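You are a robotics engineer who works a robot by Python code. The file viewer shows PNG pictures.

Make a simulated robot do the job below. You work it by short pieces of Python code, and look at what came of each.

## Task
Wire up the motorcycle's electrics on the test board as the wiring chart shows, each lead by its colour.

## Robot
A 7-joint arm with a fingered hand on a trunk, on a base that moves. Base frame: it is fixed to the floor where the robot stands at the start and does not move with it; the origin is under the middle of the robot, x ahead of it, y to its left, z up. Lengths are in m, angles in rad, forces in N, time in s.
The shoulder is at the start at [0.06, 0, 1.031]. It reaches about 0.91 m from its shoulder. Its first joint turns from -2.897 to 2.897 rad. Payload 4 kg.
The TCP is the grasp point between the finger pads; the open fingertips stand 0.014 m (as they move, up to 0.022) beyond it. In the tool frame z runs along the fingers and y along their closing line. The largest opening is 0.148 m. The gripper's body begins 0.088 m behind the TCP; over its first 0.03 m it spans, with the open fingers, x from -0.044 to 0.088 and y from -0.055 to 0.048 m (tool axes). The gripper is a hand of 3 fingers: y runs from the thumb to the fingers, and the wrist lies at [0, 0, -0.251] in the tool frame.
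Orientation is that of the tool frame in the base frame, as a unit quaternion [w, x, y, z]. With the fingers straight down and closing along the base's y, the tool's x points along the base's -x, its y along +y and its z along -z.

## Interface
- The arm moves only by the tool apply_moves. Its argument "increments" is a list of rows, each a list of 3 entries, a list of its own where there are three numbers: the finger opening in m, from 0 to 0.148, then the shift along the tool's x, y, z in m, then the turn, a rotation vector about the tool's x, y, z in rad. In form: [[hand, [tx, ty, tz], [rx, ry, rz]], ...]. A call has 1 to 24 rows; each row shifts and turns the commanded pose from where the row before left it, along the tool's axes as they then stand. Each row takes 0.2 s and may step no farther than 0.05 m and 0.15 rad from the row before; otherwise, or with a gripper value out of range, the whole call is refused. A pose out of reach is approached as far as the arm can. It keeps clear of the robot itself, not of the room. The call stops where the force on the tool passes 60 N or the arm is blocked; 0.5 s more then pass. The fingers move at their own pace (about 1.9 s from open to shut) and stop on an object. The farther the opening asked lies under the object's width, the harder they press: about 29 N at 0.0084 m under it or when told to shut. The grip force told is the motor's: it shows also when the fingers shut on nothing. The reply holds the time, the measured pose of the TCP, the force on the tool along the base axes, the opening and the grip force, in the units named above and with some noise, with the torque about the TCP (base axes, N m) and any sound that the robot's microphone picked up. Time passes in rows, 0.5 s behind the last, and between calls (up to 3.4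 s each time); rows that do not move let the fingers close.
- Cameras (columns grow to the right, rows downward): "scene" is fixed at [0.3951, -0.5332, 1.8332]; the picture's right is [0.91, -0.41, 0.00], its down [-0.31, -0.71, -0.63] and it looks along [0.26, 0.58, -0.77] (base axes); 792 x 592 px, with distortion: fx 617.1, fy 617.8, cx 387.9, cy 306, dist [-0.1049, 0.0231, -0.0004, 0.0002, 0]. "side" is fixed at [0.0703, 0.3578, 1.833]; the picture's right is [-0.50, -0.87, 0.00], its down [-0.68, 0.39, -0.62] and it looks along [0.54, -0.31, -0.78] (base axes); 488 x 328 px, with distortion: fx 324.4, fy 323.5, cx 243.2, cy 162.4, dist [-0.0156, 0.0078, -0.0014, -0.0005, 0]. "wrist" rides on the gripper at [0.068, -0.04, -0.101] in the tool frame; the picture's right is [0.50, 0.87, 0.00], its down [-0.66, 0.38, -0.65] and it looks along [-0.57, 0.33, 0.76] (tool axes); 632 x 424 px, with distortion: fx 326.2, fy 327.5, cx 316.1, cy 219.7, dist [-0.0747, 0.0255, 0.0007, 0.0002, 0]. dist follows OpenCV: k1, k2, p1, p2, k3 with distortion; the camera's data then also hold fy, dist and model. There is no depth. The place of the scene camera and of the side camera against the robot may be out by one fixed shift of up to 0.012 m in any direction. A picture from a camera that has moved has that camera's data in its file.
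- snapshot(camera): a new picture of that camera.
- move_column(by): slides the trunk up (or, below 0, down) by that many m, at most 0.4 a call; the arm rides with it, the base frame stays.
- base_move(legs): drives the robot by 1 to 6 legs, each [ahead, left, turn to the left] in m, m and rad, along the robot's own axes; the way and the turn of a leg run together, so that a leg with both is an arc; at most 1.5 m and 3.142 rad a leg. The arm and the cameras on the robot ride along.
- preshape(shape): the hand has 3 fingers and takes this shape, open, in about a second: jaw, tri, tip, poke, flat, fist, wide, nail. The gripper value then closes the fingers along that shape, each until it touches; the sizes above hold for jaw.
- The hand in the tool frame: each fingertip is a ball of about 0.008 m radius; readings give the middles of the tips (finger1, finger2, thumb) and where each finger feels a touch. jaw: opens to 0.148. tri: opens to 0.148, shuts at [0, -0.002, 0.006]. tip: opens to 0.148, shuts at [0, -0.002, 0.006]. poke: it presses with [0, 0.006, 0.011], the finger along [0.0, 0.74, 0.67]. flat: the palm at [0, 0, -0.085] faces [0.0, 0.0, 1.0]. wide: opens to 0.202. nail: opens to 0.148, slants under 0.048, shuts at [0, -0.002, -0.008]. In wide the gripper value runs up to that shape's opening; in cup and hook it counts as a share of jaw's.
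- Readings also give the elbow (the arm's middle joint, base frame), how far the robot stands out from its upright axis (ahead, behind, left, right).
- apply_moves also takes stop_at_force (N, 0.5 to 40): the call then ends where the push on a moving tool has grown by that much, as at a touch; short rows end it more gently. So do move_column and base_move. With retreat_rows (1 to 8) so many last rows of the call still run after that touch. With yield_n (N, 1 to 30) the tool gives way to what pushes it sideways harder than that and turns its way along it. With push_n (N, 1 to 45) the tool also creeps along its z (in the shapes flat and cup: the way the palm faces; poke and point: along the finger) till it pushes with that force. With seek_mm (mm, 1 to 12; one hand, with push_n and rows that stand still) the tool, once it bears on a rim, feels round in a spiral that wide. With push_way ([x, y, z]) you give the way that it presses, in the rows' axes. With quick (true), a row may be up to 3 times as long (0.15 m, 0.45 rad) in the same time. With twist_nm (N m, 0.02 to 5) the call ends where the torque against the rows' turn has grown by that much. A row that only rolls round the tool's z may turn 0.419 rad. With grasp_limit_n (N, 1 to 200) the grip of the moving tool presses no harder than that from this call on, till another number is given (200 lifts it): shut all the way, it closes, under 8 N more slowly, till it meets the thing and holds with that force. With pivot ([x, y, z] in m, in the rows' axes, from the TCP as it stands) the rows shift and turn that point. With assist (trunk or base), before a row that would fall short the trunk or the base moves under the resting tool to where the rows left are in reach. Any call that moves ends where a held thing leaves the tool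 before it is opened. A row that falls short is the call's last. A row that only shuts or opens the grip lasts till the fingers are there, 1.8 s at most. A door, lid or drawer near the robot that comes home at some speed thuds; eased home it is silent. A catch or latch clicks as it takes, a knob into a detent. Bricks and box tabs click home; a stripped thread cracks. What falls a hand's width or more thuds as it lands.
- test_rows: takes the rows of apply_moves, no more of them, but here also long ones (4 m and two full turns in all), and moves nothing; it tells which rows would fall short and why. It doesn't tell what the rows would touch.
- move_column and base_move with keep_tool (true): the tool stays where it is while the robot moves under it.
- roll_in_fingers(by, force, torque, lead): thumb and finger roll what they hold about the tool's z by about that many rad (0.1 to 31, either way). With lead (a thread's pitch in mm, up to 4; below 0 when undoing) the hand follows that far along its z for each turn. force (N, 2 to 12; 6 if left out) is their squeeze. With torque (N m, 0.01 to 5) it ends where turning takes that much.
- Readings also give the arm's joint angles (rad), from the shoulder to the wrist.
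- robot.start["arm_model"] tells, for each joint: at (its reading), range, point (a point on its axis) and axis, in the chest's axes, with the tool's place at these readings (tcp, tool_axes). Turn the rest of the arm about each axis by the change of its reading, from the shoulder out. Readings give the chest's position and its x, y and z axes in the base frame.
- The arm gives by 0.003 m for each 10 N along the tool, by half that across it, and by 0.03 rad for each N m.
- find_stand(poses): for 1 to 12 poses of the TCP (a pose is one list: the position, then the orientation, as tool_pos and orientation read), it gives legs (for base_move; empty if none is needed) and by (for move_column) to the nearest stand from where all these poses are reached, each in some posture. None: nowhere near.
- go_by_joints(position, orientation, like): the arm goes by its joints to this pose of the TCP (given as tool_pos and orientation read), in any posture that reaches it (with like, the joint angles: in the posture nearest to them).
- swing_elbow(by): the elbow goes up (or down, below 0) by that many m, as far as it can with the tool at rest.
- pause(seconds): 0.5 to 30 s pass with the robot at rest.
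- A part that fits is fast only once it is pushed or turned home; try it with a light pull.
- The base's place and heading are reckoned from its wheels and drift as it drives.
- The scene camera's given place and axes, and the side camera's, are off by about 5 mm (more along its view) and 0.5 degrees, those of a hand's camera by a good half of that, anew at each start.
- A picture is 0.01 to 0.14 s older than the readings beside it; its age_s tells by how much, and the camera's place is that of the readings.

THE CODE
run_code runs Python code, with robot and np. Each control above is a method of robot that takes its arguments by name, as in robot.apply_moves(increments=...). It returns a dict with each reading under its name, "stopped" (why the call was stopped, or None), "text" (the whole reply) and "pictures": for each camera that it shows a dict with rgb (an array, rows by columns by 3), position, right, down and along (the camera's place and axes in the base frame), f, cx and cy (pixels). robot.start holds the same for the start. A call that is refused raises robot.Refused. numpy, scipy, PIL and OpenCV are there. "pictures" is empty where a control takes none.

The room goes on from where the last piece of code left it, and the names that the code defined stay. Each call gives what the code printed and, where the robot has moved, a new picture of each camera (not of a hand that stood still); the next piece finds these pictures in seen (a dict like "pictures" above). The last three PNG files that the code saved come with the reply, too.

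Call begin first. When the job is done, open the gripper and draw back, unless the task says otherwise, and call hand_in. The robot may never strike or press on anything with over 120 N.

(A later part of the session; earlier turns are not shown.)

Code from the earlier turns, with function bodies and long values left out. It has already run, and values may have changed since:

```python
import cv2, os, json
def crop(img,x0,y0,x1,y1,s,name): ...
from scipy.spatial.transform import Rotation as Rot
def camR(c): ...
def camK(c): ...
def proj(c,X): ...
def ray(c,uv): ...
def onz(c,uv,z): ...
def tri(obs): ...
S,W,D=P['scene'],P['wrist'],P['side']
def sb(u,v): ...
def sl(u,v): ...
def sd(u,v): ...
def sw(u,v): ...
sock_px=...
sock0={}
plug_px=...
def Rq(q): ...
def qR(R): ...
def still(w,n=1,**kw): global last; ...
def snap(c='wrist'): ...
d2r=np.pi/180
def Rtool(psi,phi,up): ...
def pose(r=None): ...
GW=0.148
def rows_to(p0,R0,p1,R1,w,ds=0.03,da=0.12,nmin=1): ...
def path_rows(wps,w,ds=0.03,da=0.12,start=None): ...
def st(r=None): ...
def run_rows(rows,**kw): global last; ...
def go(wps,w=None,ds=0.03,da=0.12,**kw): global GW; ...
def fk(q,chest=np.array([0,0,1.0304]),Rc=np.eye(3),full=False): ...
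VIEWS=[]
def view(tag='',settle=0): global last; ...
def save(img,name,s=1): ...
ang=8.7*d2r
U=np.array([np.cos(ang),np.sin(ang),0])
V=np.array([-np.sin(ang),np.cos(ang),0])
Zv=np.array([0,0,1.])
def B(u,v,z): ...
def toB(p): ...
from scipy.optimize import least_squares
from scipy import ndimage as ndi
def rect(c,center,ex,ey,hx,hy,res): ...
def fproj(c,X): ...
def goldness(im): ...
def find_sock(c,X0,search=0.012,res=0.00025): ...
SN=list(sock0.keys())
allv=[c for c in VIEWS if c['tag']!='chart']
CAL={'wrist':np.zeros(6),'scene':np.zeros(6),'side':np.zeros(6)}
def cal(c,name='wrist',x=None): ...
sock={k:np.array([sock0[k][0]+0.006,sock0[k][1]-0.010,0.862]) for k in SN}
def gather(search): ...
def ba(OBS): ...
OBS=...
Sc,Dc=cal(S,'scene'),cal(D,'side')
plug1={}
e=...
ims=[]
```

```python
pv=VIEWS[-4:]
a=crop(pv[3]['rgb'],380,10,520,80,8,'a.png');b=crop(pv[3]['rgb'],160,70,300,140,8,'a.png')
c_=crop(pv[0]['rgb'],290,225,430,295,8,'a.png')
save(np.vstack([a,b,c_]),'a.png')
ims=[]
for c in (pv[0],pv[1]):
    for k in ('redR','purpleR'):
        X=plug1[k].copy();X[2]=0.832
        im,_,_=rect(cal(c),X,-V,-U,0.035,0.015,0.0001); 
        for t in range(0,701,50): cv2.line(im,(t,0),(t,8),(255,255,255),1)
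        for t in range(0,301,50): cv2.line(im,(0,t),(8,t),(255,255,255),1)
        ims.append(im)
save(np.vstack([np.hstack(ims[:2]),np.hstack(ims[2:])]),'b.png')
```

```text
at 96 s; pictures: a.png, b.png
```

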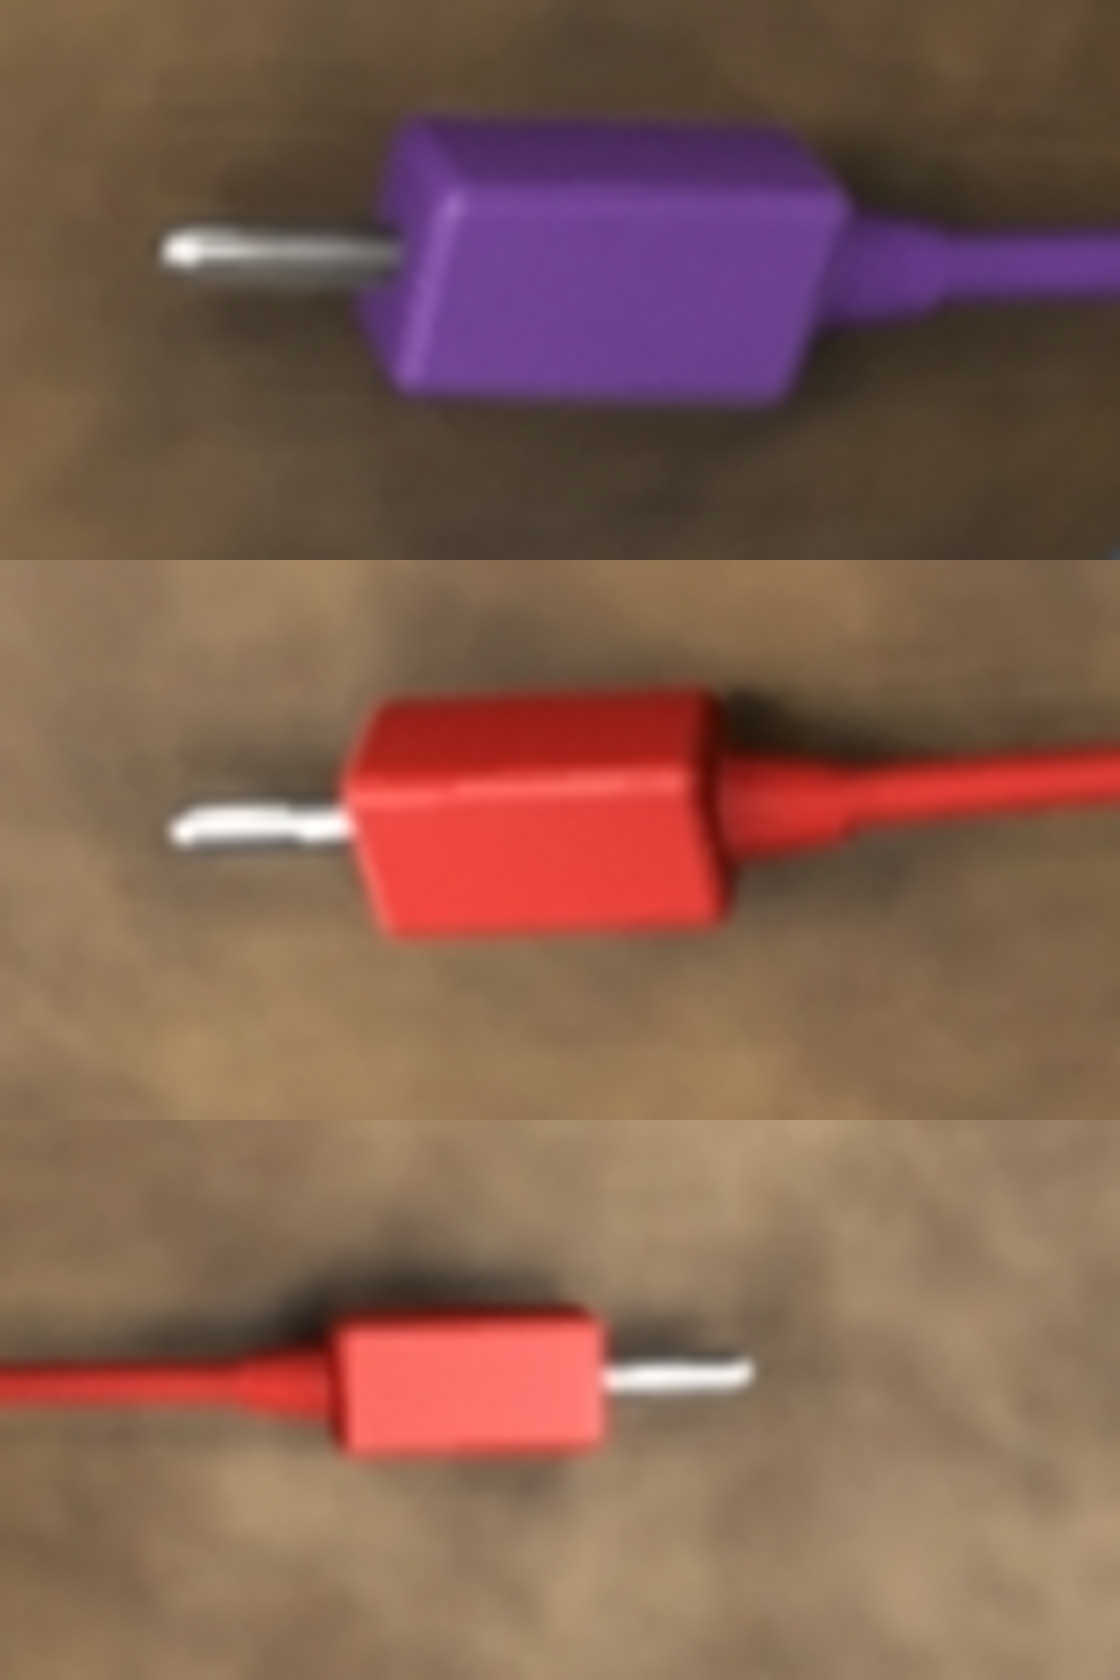

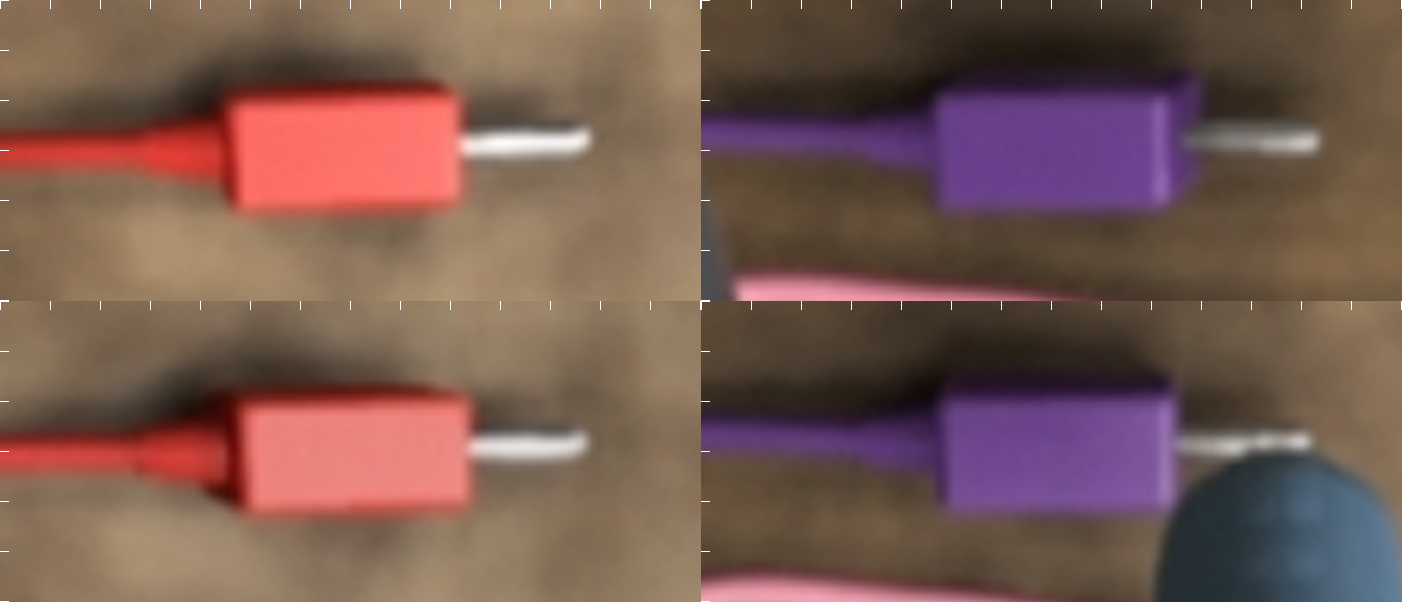

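```python
# camera in tool frame
c=VIEWS[-1];p,R=c['tool']
cams=[(c['tool'][1].T@(np.array(c['position'])-c['tool'][0]),camR(c)@c['tool'][1]) for c in VIEWS]
CP=np.mean([a for a,b in cams],0);CR=Rot.from_matrix([b for a,b in cams]).mean().as_matrix();print(CP,CR)
ct=dict(VIEWS[-1]);ct['position']=CP;ct['right'],ct['down'],ct['along']=CR; CT=cal(ct)
def fplane(uv,angd,off):
    e=np.array([np.cos(angd*d2r),np.sin(angd*d2r),0]);n=np.cross([0,0,1],e)
    if n@CP<0:n=-n
    d=ray(CT,uv)[0];t=(off-n@CT['position'])/(n@d);X=CT['position']+t*d
    return np.array([X@e,X[2]])*1000
for nm,pts in [('tri12',[(391,169),(467,210),(267,183),(148,207)]),('tri30',[(417,160),(494,204),(246,174),(152,201)]),('nail12',[(412,173),(512,200),(240,173),(137,197)]),('open',[(559,110),(590,195),(90,110),(70,195)])]:
    print(nm,[fplane(uv,a,0.010).round(1) for uv,a in zip(pts,(30,30,-90,-90))])
last=robot.preshape(shape='tri')
go([(B(-0.076,-0.18,0.87),Rtool(9,0,130))],0.010)
still(0.010,3);print(st(),last['fingertips'])
p,R=pose()
r=go([(p-Zv*0.045,R)],0.010,ds=0.002,stop_at_force=2.0);print(r['text'])
```

```text
[ 0.0684 -0.0396 -0.1013] [[ 0.5     0.8661 -0.0004]
 [-0.6558  0.3783 -0.6533]
 [-0.5656  0.3268  0.7571]]
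tri12 [array([ 31., -13.]), array([ 44.8, -41.9]), array([ 25.3, -16.4]), array([ 51. , -44.5])]
tri30 [array([ 39.2, -14.4]), array([ 50.5, -43.3]), array([ 32.3, -16.7]), array([ 50.9, -42.2])]
nail12 [array([ 36.4, -19.5]), array([ 54.1, -44.2]), array([ 34.1, -17.5]), array([ 54.1, -42.8])]
open [array([ 76.6, -20.5]), array([ 66.4, -50.5]), array([ 76.4, -19.3]), array([ 64.9, -49.3])]
pos [0.6539, -0.2005, 0.8705] F [0.03, 0.2, -0.13] w 0.0164 ff 12.7 q [ 0.68  1.2   1.03  0.83 -0.94  1.46 -0.84] col 1.033 stop None [[0.0057, 0.0025, 0.0018], [-0.0066, 0.0019, 0.0033], [-0.0001, -0.0124, 0.0029]]
STOPPED stopped in row 20: the force on the tool changed by as much as was asked; the commanded pose now lies on the row's line, as far along as the tool got
off target [ 0.0008 -0.0009  0.0099] 0.0
time: 103.5
tool_pos: [0.6547, -0.2014, 0.8354]
orientation: [0.001, 0.349, 0.937, 0.001]
force: [-0.1, -0.4, 1.9]
moment: [0.01, 0.01, 0.03]
gripper_width: 0.01
finger_force: 0.0
shape: tri
fingertips: [[0.0108, 0.0058, 0.0062], [-0.0109, 0.006, 0.0067], [-0.0002, -0.0129, 0.0051]]
touch: [[0.0103, 0.0048, 0.0148], -, -]
joint angles: [0.686, 1.239, 1.002, 0.874, -0.942, 1.386, -0.826]
elbow: [0.3286, -0.1824, 1.1247]
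joints allow a turn about the tool's z of: [4.014, -2.269]
trunk travel left (down, up): [-0.468, 0.122]
robot x, y, heading: [-0.0021, -0.0028, 0.001]
stands out: [0.711, 0.285, 0.322, 0.273]
chest position: [0.0011, -0.0015, 1.033]
chest axes: [[1.0, 0.0, 0.0], [0.0, 1.0, 0.0], [0.0, 0.0, 1.0]]
stopped in row 20: the force on the tool changed by as much as was asked; the commanded pose now lies on the row's line, as far along as the tool got
at 104 s; pictures: scene, wrist, side
```

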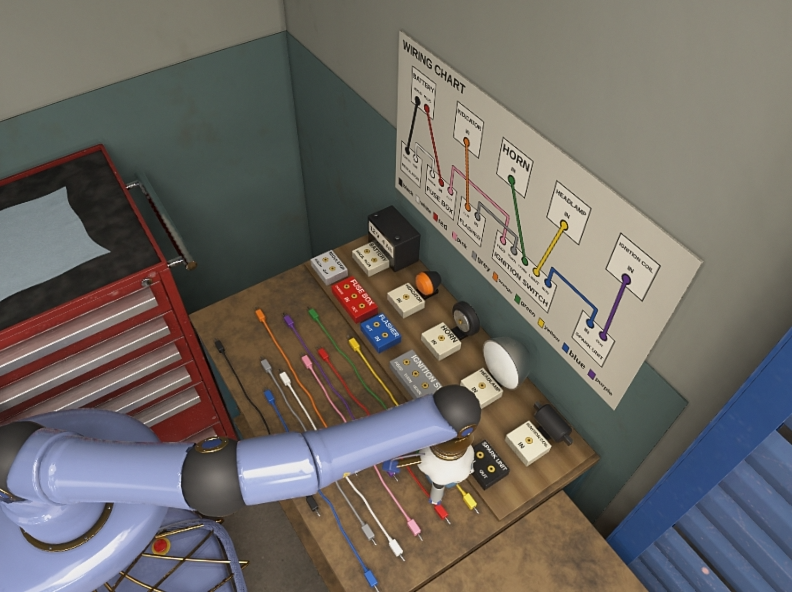

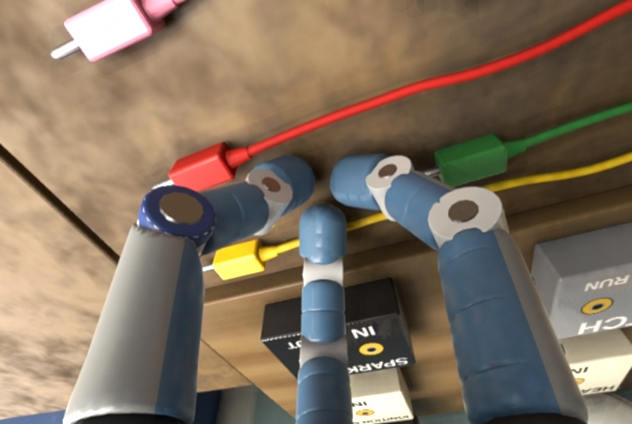

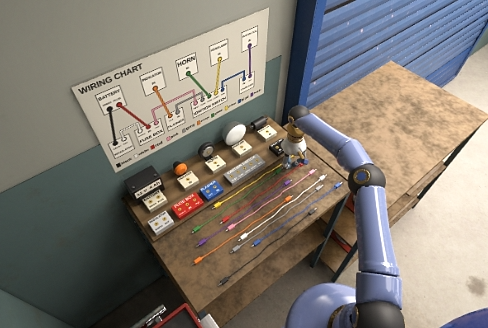

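```python
ZT=0.8205
p,R=pose(); go([(p+Zv*0.06,R)],0.04)
DIM=dict(L=0.024,W=0.012,PL=0.014,PR=0.0019)
# plug frame: x = toward pin, z = top normal, origin at body centre
def plug_samples(cam,p,R,dim=DIM,step=0.001,pin=True):
    h=np.array([dim['L'],dim['W'],dim['W']])/2; o=R.T@(np.array(cam['position'])-p)
    vis={(a,s):s*o[a]>h[a] for a in range(3) for s in(-1,1)}
    pts=[];tan=[];kind=[]
    for a in range(3):
        b,c=[i for i in range(3) if i!=a]
        for sb_ in(-1,1):
            for sc in(-1,1):
                n=int(vis[(b,sb_)])+int(vis[(c,sc)])
                if n==0: continue
                k=max(3,int(2*h[a]/step)-2)
                for t in np.linspace(-1,1,k)*(1-0.0015/h[a]):
                    x=np.zeros(3);x[a]=t*h[a];x[b]=sb_*(h[b]-0.00025);x[c]=sc*(h[c]-0.00025);pts.append(x);tan.append(np.eye(3)[a]);kind.append(n)
    if pin:
        w=np.cross([1,0,0],o);w/=np.linalg.norm(w)
        for t in np.linspace(0.15,0.88,10):
            x=np.array([h[0]+t*dim['PL'],0,0])
            d=o-x
            if d[0]<0:
                y=x+d*((h[0]-x[0])/d[0])
                if max(abs(y[1]),abs(y[2]))<h[1]+0.0007: continue
            for s in(-1,1): pts.append(x+s*w*dim['PR']);tan.append(np.eye(3)[0]);kind.append(3)
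    return np.array(pts),np.array(tan),np.array(kind)
def prep(cam):
    if '_im' not in cam:
        im=np.sqrt(cam['rgb'].astype(np.float32)/255)*255
        cam['_im']=cv2.GaussianBlur(im,(0,0),0.6)
    return cam['_im']
def samp(im,uv):
    sh=uv.shape[:-1];uv=uv.reshape(-1,2).astype(np.float32)
    return np.stack([ndi.map_coordinates(im[...,k],[uv[:,1],uv[:,0]],order=1,mode='nearest') for k in range(im.shape[2])],-1).reshape(*sh,-1)
def edge_meas(cam,p,R,k,dim=DIM,pin=True,mask=None):
    pts,tan,kind=plug_samples(cam,p,R,dim,pin=pin)
    X=p+pts@R.T;uv=fproj(cam,X);t=fproj(cam,X+tan@R.T*1e-4)-uv;t/=np.linalg.norm(t,axis=1,keepdims=True);n=np.c_[-t[:,1],t[:,0]]
    ss=np.arange(-k-0.5,k+0.51,0.25)
    I=samp(prep(cam),uv[:,None]+ss[None,:,None]*n[:,None]);g=np.linalg.norm(I[:,4:]-I[:,:-4],axis=-1);s2=ss[2:-2]
    j=(g*np.exp(-0.5*(s2/(k*0.9))**2)).argmax(1);off=s2[j];gm=g[np.arange(len(j)),j]
    w=np.clip(gm/12,0,1)*((j>0)&(j<len(s2)-1))*np.where(kind==2,0.6,1.0)*np.where(kind==3,0.6,1.0)
    if mask is not None:
        w=w*(1-samp(mask[...,None].astype(np.float32),uv)[:,0])
    return pts,uv+off[:,None]*n,n,w,off
def draw_plug(cam,p,R,s=6,half=45,dim=DIM,extra=None,center=None):
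    c0=np.round(fproj(cam,p+R[:,0]*0.005 if center is None else center)[0]).astype(int)
    M=np.array([[s,0,-(c0[0]-half)*s],[0,s,-(c0[1]-half)*s]],float)
    im=cv2.warpAffine(np.ascontiguousarray(cam['rgb']),M,(2*half*s,2*half*s),flags=cv2.INTER_CUBIC)
    f=lambda X:(fproj(cam,X)-(c0-half))*s
    pts,_,kind=plug_samples(cam,p,R,dim)
    for x in f(p+pts@R.T): cv2.circle(im,(int(round(x[0])),int(round(x[1]))),1,(0,255,255),-1)
    x=f(p+R[:,0]*(dim['L']/2+dim['PL']))[0]; cv2.drawMarker(im,(int(round(x[0])),int(round(x[1]))),(255,0,255),cv2.MARKER_CROSS,10,1)
    if extra is not None:
        for x in f(extra): cv2.drawMarker(im,(int(round(x[0])),int(round(x[1]))),(0,255,0),cv2.MARKER_CROSS,10,1)
    return im
def Rz(a): return Rot.from_rotvec([0,0,a]).as_matrix()
def edge_score(cam,p,R,dim=DIM):
    pts,tan,kind=plug_samples(cam,p,R,dim,step=0.002)
    X=p+pts@R.T;uv=fproj(cam,X);t=fproj(cam,X+tan@R.T*1e-4)-uv;t/=np.linalg.norm(t,axis=1,keepdims=True);n=np.c_[-t[:,1],t[:,0]]
    return uv,n,kind
def coarse_table(cam,p,yaw,rng=0.004,yr=8):
    best=(-1,None);im=prep(cam)
    g=np.arange(-rng,rng+1e-9,0.0005);dx,dy=np.meshgrid(g,g);Dp=np.c_[dx.ravel(),dy.ravel(),0*dx.ravel()]
    sh=fproj(cam,p+Dp)-fproj(cam,p)
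    for dyaw in np.arange(-yr,yr+0.1,4)*d2r:
        uv,n,kind=edge_score(cam,p,Rz(yaw+dyaw))
        A=samp(im,uv[None]+sh[:,None]+n[None]*1.0);Bm=samp(im,uv[None]+sh[:,None]-n[None]*1.0)
        sc=np.sqrt(np.minimum(np.linalg.norm(A-Bm,axis=-1),60)).mean(1)
        if sc.max()>best[0]: best=(sc.max(),p+Dp[sc.argmax()],yaw+dyaw)
    return best[1],best[2]
def fit_table(cams,p,yaw,coarse=0.004,freez=False,yr=8):
    p=np.array(p,float)
    if coarse: p,yaw=coarse_table(cams[-1],p,yaw,coarse,yr)
    for k in (2.5,2,1.5,1.5):
        ms=[edge_meas(c,p,Rz(yaw),k) for c in cams]
        def res(x):
            return np.concatenate([((fproj(c,p+np.r_[x[:2],x[3]]+m[0]@Rz(yaw+x[2]*50).T)-m[1])*m[2]).sum(1)*m[3] for c,m in zip(cams,ms)]+[[x[3]*(1e2 if freez else 1e6)]])
        s=least_squares(res,np.zeros(4),loss='soft_l1',f_scale=0.4,x_scale=0.001);p=p+np.r_[s.x[:2],s.x[3]];yaw+=s.x[2]*50
    return p,yaw,np.sqrt(np.mean(s.fun**2))
ims=[]
for k in ('redR','purpleR'):
    row=[]
    for c in (pv[0],pv[1],pv[3]):
        cc=cal(c);X=plug1[k].copy();X[2]=ZT+0.006
        p,yaw,e=fit_table([cc],X,ang-np.pi/2);print(k,toB(p),yaw/d2r,e)
        row.append(draw_plug(cc,p,Rz(yaw),5,45))
    ims.append(np.hstack(row))
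save(np.vstack(ims),'a.png')
```

```text
redR [-0.1028 -0.2199  0.8265] -78.73774715867425 0.49175686719437567
redR [-0.1025 -0.2206  0.8265] -82.22942926204868 0.5302274454953619
redR [-0.1028 -0.2191  0.8265] -78.08286461796891 0.32699736617338176
purpleR [-0.1333 -0.1095  0.8265] -79.77337347283986 0.3592292382255325
purpleR [-0.1331 -0.1099  0.8265] -80.98938617543767 0.2954471592992774
purpleR [-0.1335 -0.1083  0.8265] -81.0741355140947 0.349926053497934
at 104 s; pictures: scene, wrist, side, a.png
```

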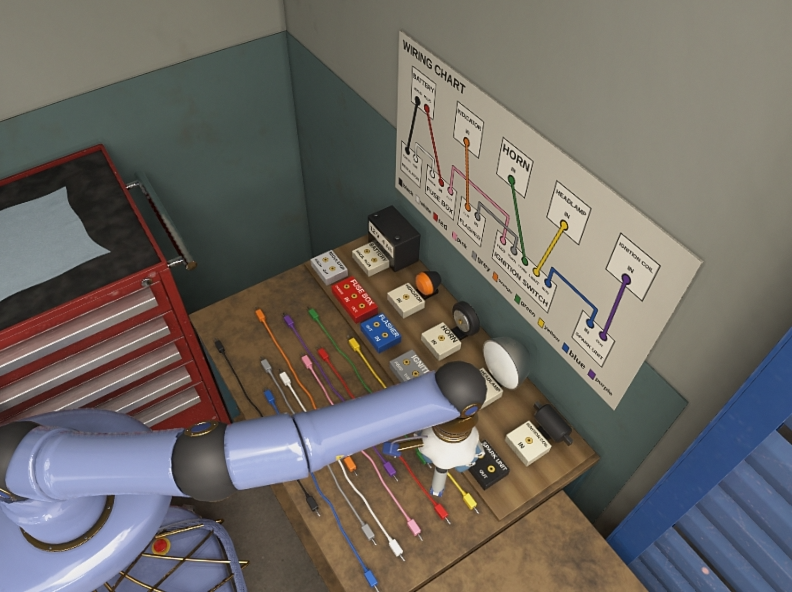

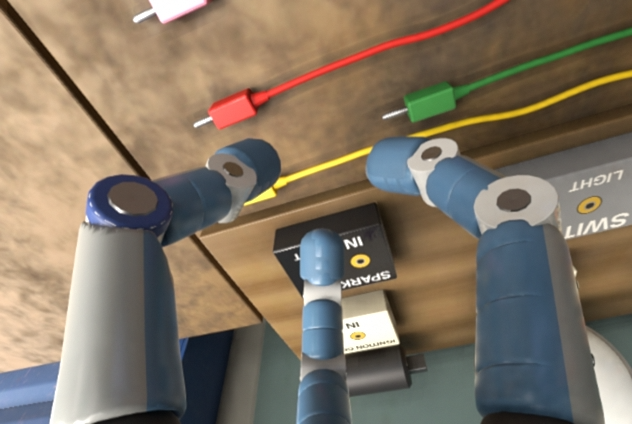

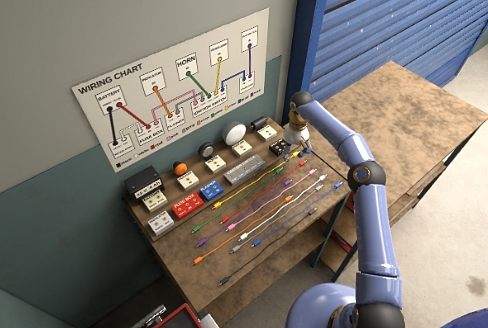

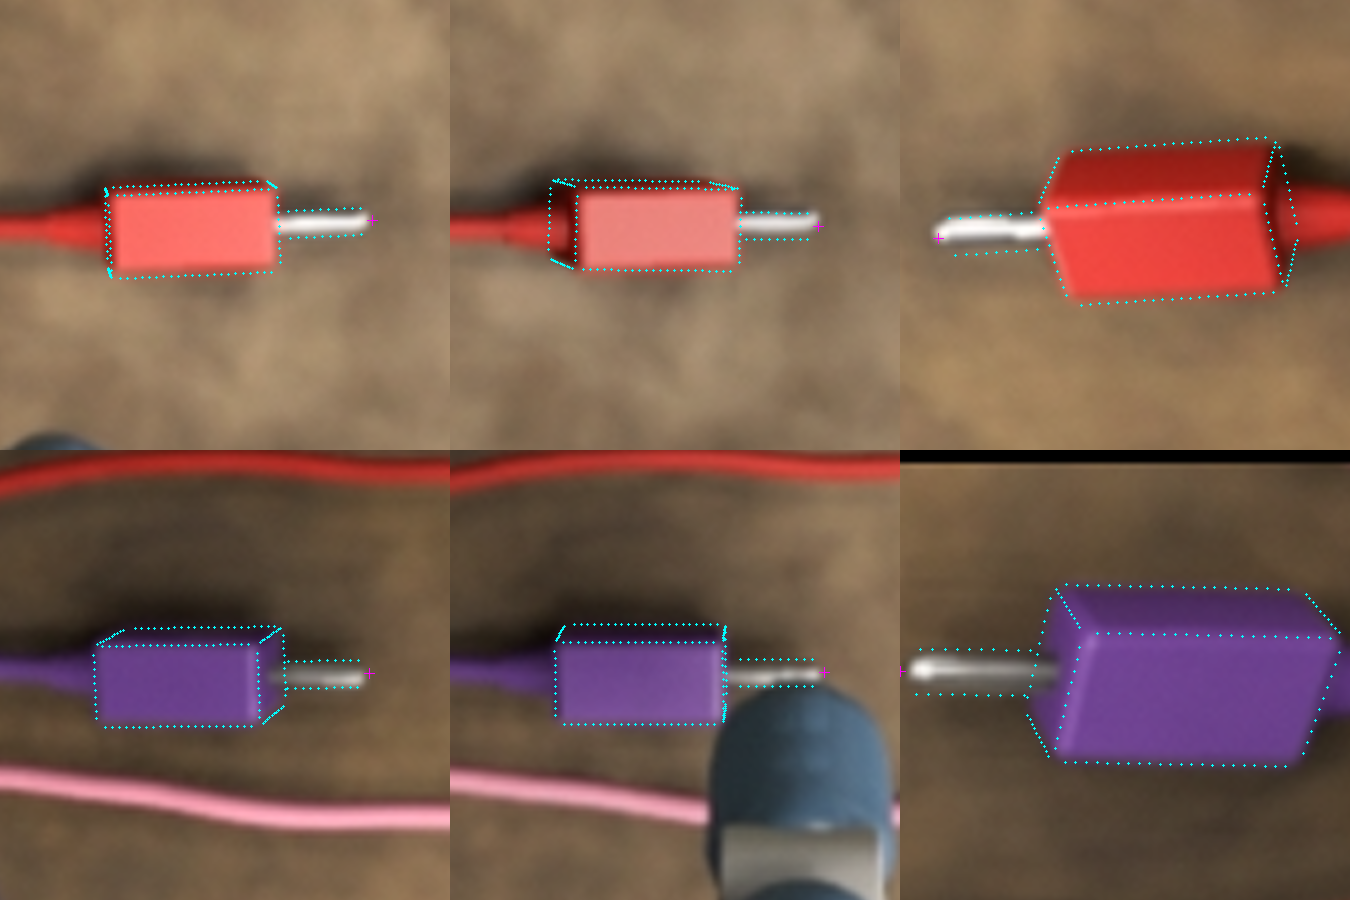

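```python
PINCH=np.array([0,0.0081,0.006])
def grasp_pose(p,yaw,th=52,a=-0.004,n=0.003):
    R=Rtool(yaw/d2r,th,-90); Rp=Rz(yaw)
    return p+Rp@np.array([a,0,n])-R@PINCH,R
def check(wps,w=0.03):
    rows=path_rows(wps,w,0.2,0.4); r=robot.test_rows(increments=rows); return r['text']
pp=B(-0.1028,-0.2199,ZT+0.006);yw=-79*d2r
g,Rg=grasp_pose(pp,yw)
wps=[(g+Zv*0.10,Rtool(-79,20,-100)),(g+Zv*0.05,Rg)]
print(check(wps+[(g,Rg)]))
go(wps,0.024);print(st())
c=cal(view('pre',0.5))
p1,y1,e=fit_table([c],pp,yw);print(toB(p1),y1/d2r,e,last['fingertips'])
save(draw_plug(c,p1,Rz(y1),6,60),'a.png')
```

```text
every row is in reach
fingertips at the last pose, as now bent (base frame): [[0.608, -0.242, 0.826], [0.655, -0.233, 0.825], [0.637, -0.263, 0.859]]
pos [0.6339, -0.2407, 0.8894] F [0.4, 0.4, 0.1] w 0.0239 ff 0.0 q [ 0.53  0.96  0.72  1.48 -1.63  1.35 -0.99] col 1.033 stop None
[-0.0981 -0.2172  0.8265] -88.84855820647549 0.3090157010283909 [[0.0183, 0.01, 0.006], [-0.0167, 0.0096, 0.0064], [-0.0003, -0.021, 0.0064]]
at 108 s; pictures: scene, wrist, side, a.png
```

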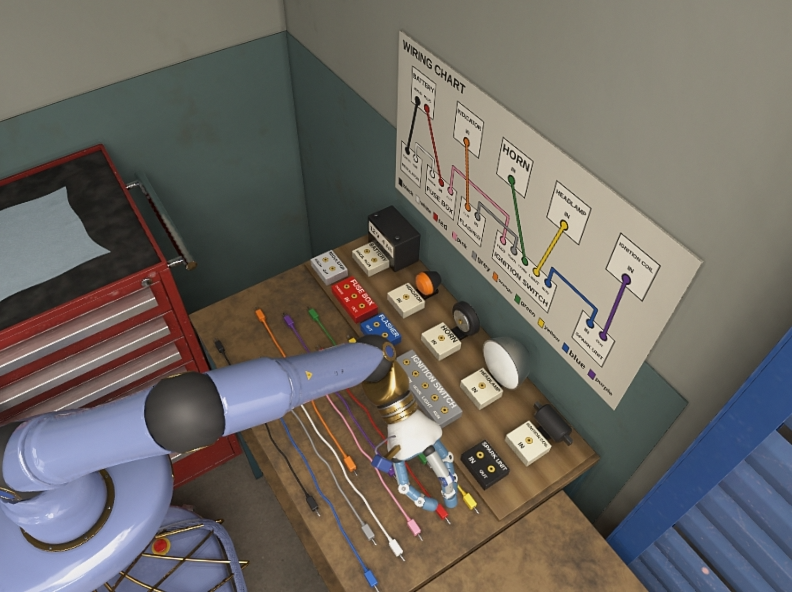

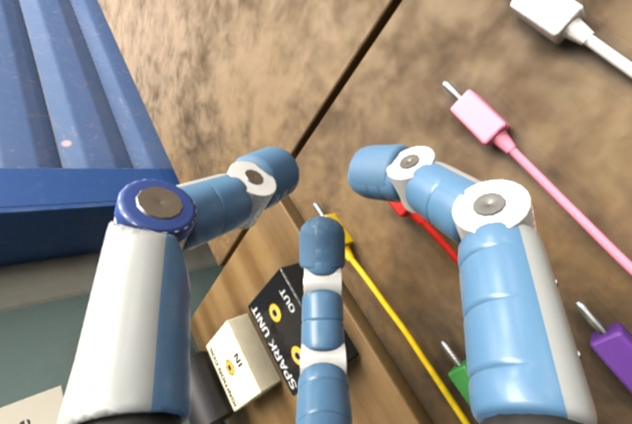

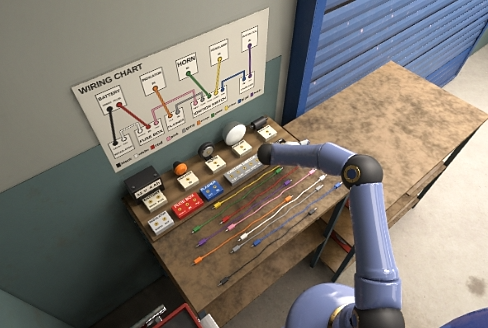

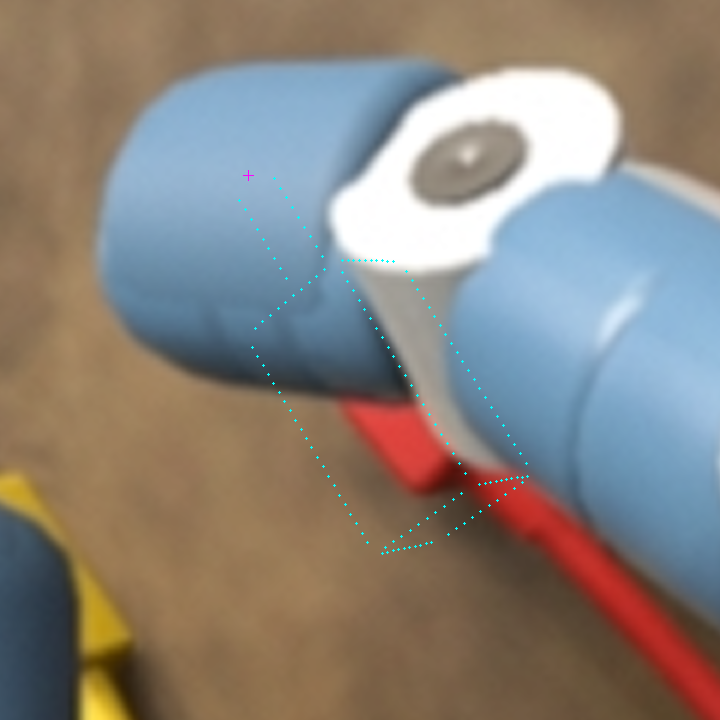

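```python
go([(g-Rg[:,2]*0.05,Rg)],0.024);print(st())
c=cal(view('pre',0.5))
p1,y1,e=fit_table([c],pp,yw);print(toB(p1),y1/d2r,e,last['fingertips'])
save(draw_plug(c,p1,Rz(y1),6,60),'a.png')
```

```text
pos [0.6253, -0.2022, 0.8709] F [-0.3, 0.1, -0.6] w 0.0239 ff 0.1 q [ 0.48  0.98  0.73  1.53 -1.64  1.39 -0.9 ] col 1.0318 stop None
[-0.1029 -0.2185  0.8265] -77.64874553120245 0.42749504047689346 [[0.0183, 0.01, 0.006], [-0.0167, 0.0096, 0.0064], [-0.0003, -0.021, 0.0064]]
at 109 s; pictures: scene, wrist, side, a.png
```

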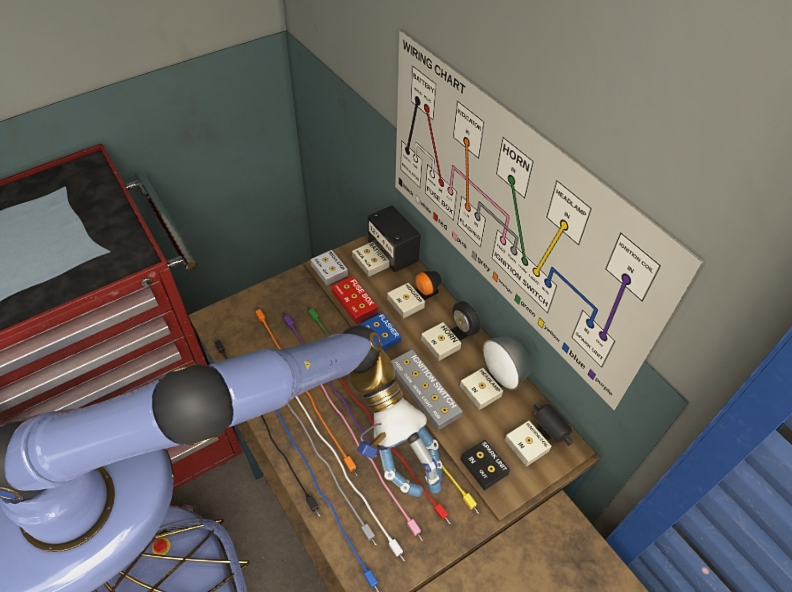

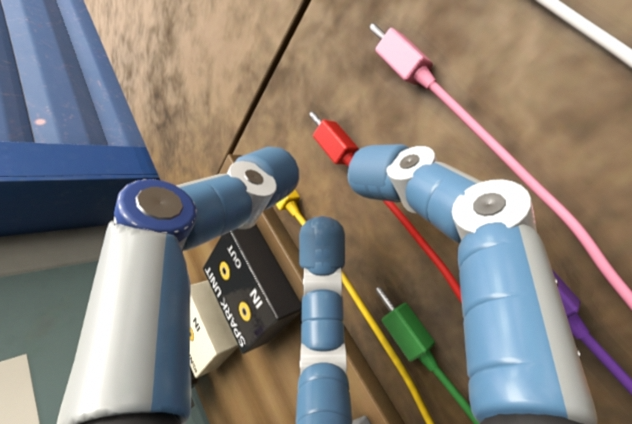

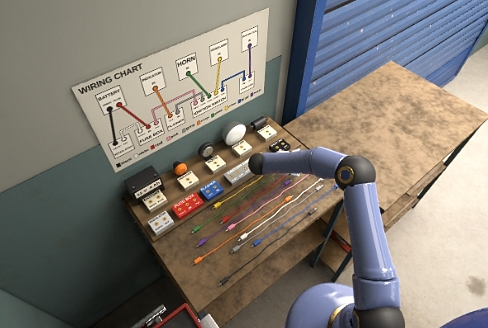

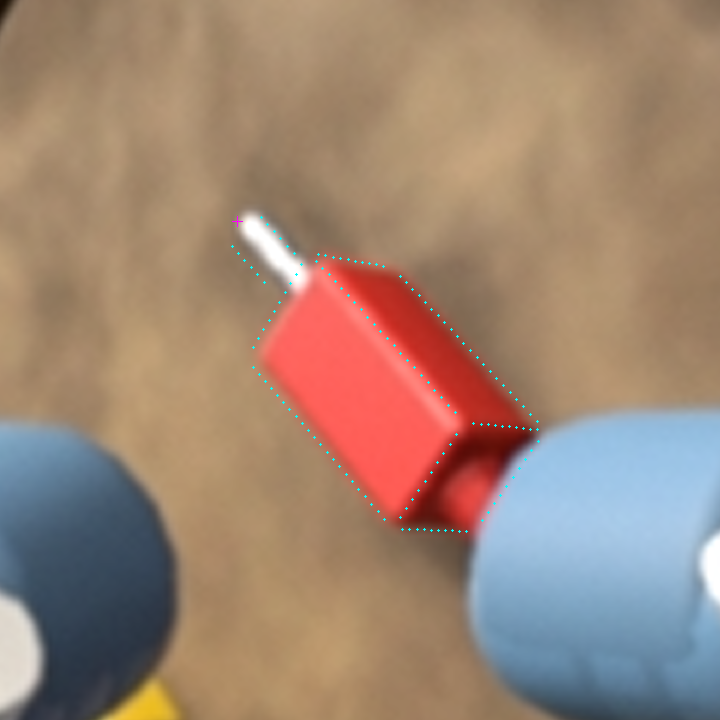

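```python
pp=(p1+pp)/2;yw=-78.3*d2r
g,Rg=grasp_pose(pp,yw)
go([(g+Zv*0.015,Rg)],0.024,ds=0.012);print(st())
r=go([(g-Zv*0.004,Rg)],0.024,ds=0.002,stop_at_force=2.0);print(r['text'])
p,R=pose();print('pinch',toB(p+R@PINCH),toB(pp))
c=cal(view('down'));save(draw_plug(c,pp,Rz(yw),6,70),'a.png')
```

```text
pos [0.6324, -0.2402, 0.8544] F [0.4, 0.7, -1.0] w 0.0239 ff 0.2 q [ 0.52  1.02  0.68  1.49 -1.68  1.31 -0.92] col 1.0318 stop None
STOPPED stopped in row 10: the force on the tool changed by as much as was asked; the commanded pose now lies on the row's line, as far along as the tool got
off target [-0.0003  0.0002  0.0047] 0.008644408468600248
time: 113.0
tool_pos: [0.6324, -0.2403, 0.8403]
orientation: [0.041, -0.091, 0.893, -0.438]
force: [0.6, -0.3, 1.5]
moment: [0.01, -0.01, 0.03]
gripper_width: 0.0228
finger_force: 0.0
shape: tri
fingertips: [[0.0168, 0.0101, 0.0066], [-0.0173, 0.0093, 0.0058], [-0.0003, -0.021, 0.0064]]
touch: [[0.0206, 0.0166, 0.0111], [-0.02, 0.0174, 0.0112], -]
joint angles: [0.518, 1.049, 0.684, 1.48, -1.696, 1.323, -0.913]
elbow: [0.3354, -0.1319, 1.1755]
joints allow a turn about the tool's z of: [4.363, -2.094]
trunk travel left (down, up): [-0.467, 0.123]
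robot x, y, heading: [-0.0021, -0.0028, 0.001]
stands out: [0.681, 0.285, 0.322, 0.268]
chest position: [-0.0, 0.0005, 1.0318]
chest axes: [[1.0, -0.0001, 0.0], [0.0001, 1.0, 0.0], [0.0, 0.0, 1.0]]
stopped in row 10: the force on the tool changed by as much as was asked; the commanded pose now lies on the row's line, as far along as the tool got
pinch [-0.1034 -0.2149  0.8302] [-0.1028 -0.2192  0.8265]
at 113 s; pictures: scene, wrist, side, a.png
```

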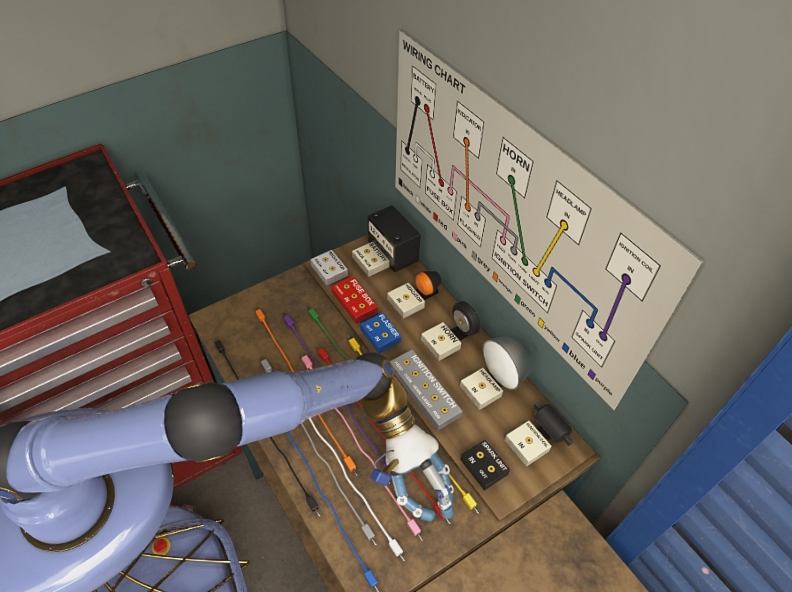

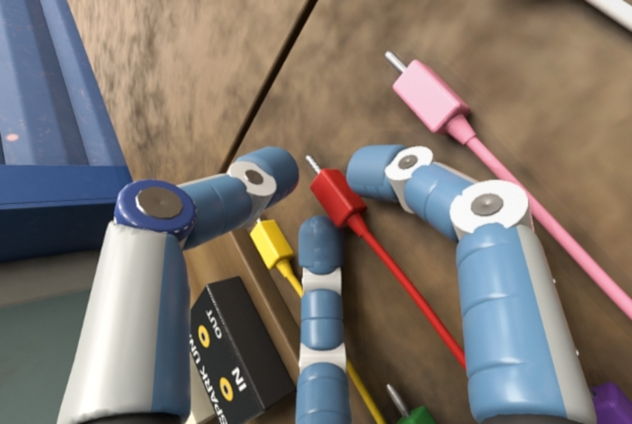

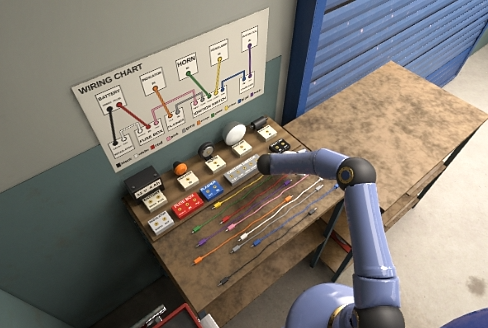

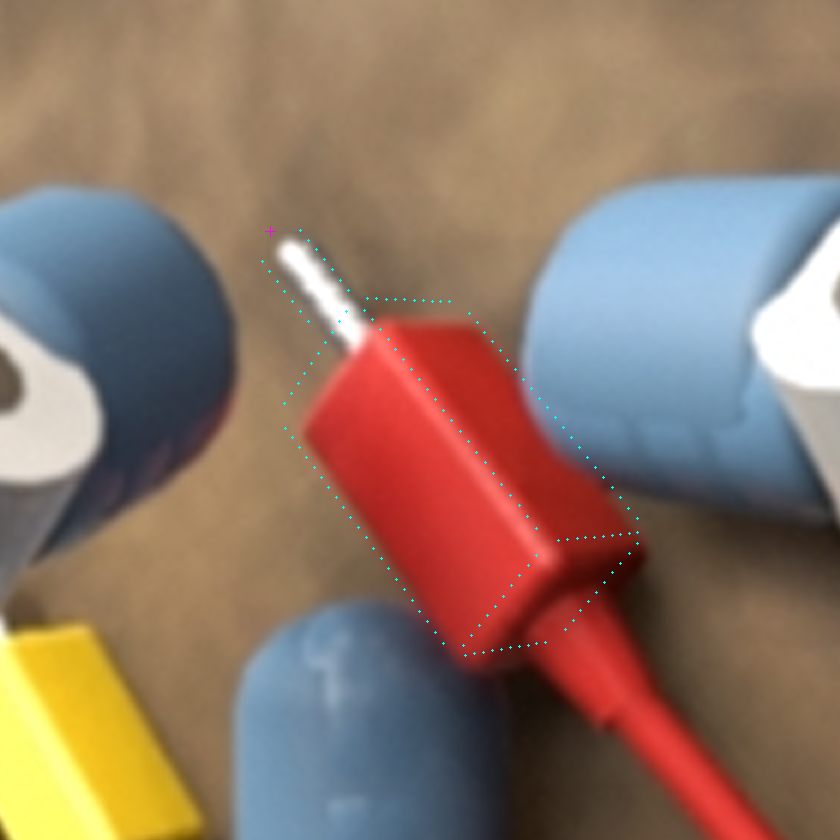

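```python
def shift(d,w=None,n=1,**kw):
    global last,GW
    if w is not None: GW=w
    p,R=pose(); last=robot.apply_moves(increments=[[float(GW),[float(x) for x in R.T@np.array(d)/n],[0,0,0]]]*n,**kw); return last
def tt(r=None):
    r=r or last
    return 'tips %s touch %s'%(r['fingertips'],r.get('touch'))
shift(-Zv*0.001,0.018,2);print(st(),tt())
GW=0.0
r=still(0.0,4,grasp_limit_n=15);print(r['text'])
c=cal(view('closed'));save(draw_plug(c,pp,Rz(yw),6,70),'a.png')
```

```text
pos [0.6327, -0.2407, 0.8392] F [-0.1, -1.6, 2.0] w 0.0175 ff 0.1 q [ 0.52  1.05  0.68  1.48 -1.7   1.32 -0.91] col 1.0319 stop None tips [[0.0147, 0.0093, 0.0058], [-0.0151, 0.0093, 0.006], [-0.0003, -0.0172, 0.0056]] touch [[0.018, 0.0158, 0.0111], [-0.0181, 0.0162, 0.0114], None]
time: 116.2
tool_pos: [0.6326, -0.2405, 0.8371]
orientation: [0.041, -0.091, 0.893, -0.438]
force: [-0.8, 0.2, -0.3]
mean force: [-0.05, -0.15, 0.37]
moment: [0.05, 0.03, 0.0]
gripper_width: 0.0055
finger_force: 14.8
shape: tri
fingertips: [[0.0113, 0.0044, 0.0055], [-0.0111, 0.0042, 0.005], [0.0004, -0.0028, 0.0028]]
touch: [[0.0062, 0.0035, 0.0048], [-0.0058, 0.0041, 0.0045], [-0.0003, 0.001, 0.006]]
joint angles: [0.518, 1.052, 0.682, 1.48, -1.698, 1.321, -0.911]
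elbow: [0.3368, -0.1319, 1.1766]
joints allow a turn about the tool's z of: [4.363, -2.094]
trunk travel left (down, up): [-0.467, 0.123]
robot x, y, heading: [-0.0021, -0.0028, 0.001]
stands out: [0.676, 0.285, 0.322, 0.261]
chest position: [0.0001, 0.0005, 1.0318]
chest axes: [[1.0, 0.0, -0.0001], [0.0, 1.0, 0.0], [0.0001, 0.0, 1.0]]
at 116 s; pictures: scene, wrist, side, a.png
```

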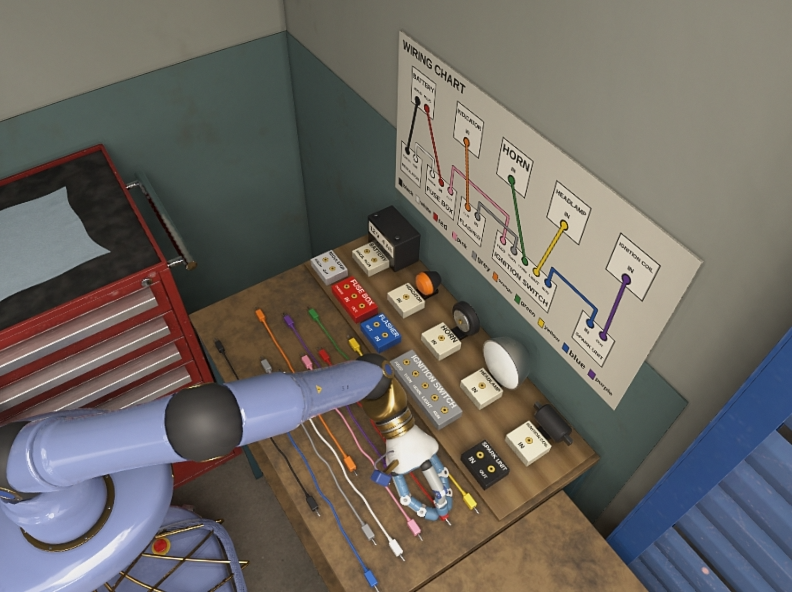

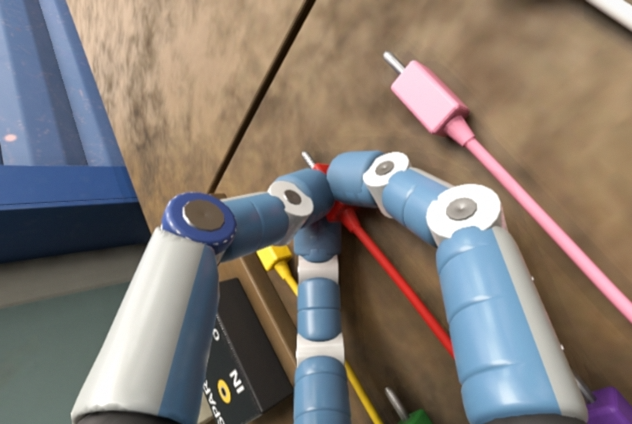

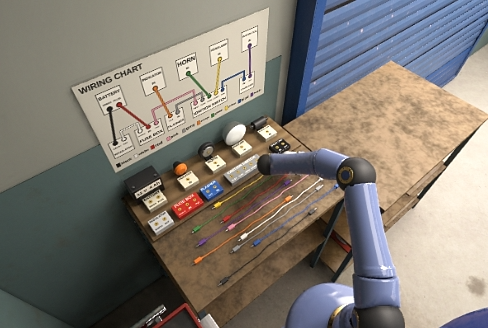

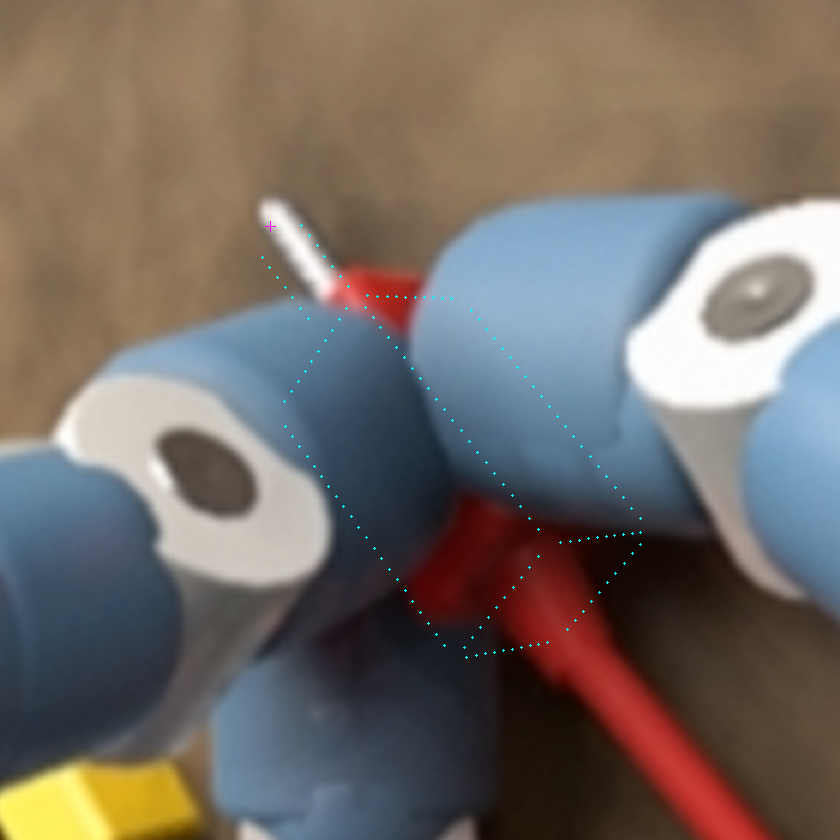

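```python
def zoomw(c,x0=250,y0=110,x1=400,y1=260,s=6): return cv2.resize(np.ascontiguousarray(c['rgb'][y0:y1,x0:x1]),None,fx=s,fy=s,interpolation=cv2.INTER_CUBIC)
shift(Zv*0.04,0.0,6);print(st(),tt())
c=cal(view('lift',0.5));print(st(),tt())
save(zoomw(c),'a.png')
```

```text
pos [0.6324, -0.2407, 0.8782] F [-0.2, 0.2, 0.4] w 0.0048 ff 14.9 q [ 0.53  0.97  0.7   1.48 -1.64  1.33 -0.98] col 1.0318 stop None tips [[0.0113, 0.0044, 0.0055], [-0.0111, 0.0042, 0.005], [0.0002, -0.0026, 0.0034]] touch [[0.0058, 0.004, 0.0048], [-0.0053, 0.0036, 0.0051], [0.0003, 0.0007, 0.0062]]
pos [0.6324, -0.2406, 0.8781] F [0.28, 0.12, 0.05] w 0.0049 ff 14.6 q [ 0.53  0.97  0.7   1.48 -1.64  1.33 -0.98] col 1.0318 stop None tips [[0.0109, 0.0053, 0.0047], [-0.0111, 0.0042, 0.005], [0.0002, -0.0026, 0.0034]] touch [[0.006, 0.0034, 0.0051], [-0.0059, 0.0043, 0.0051], [0.0005, 0.002, 0.0062]]
at 118 s; pictures: scene, wrist, side, a.png
```

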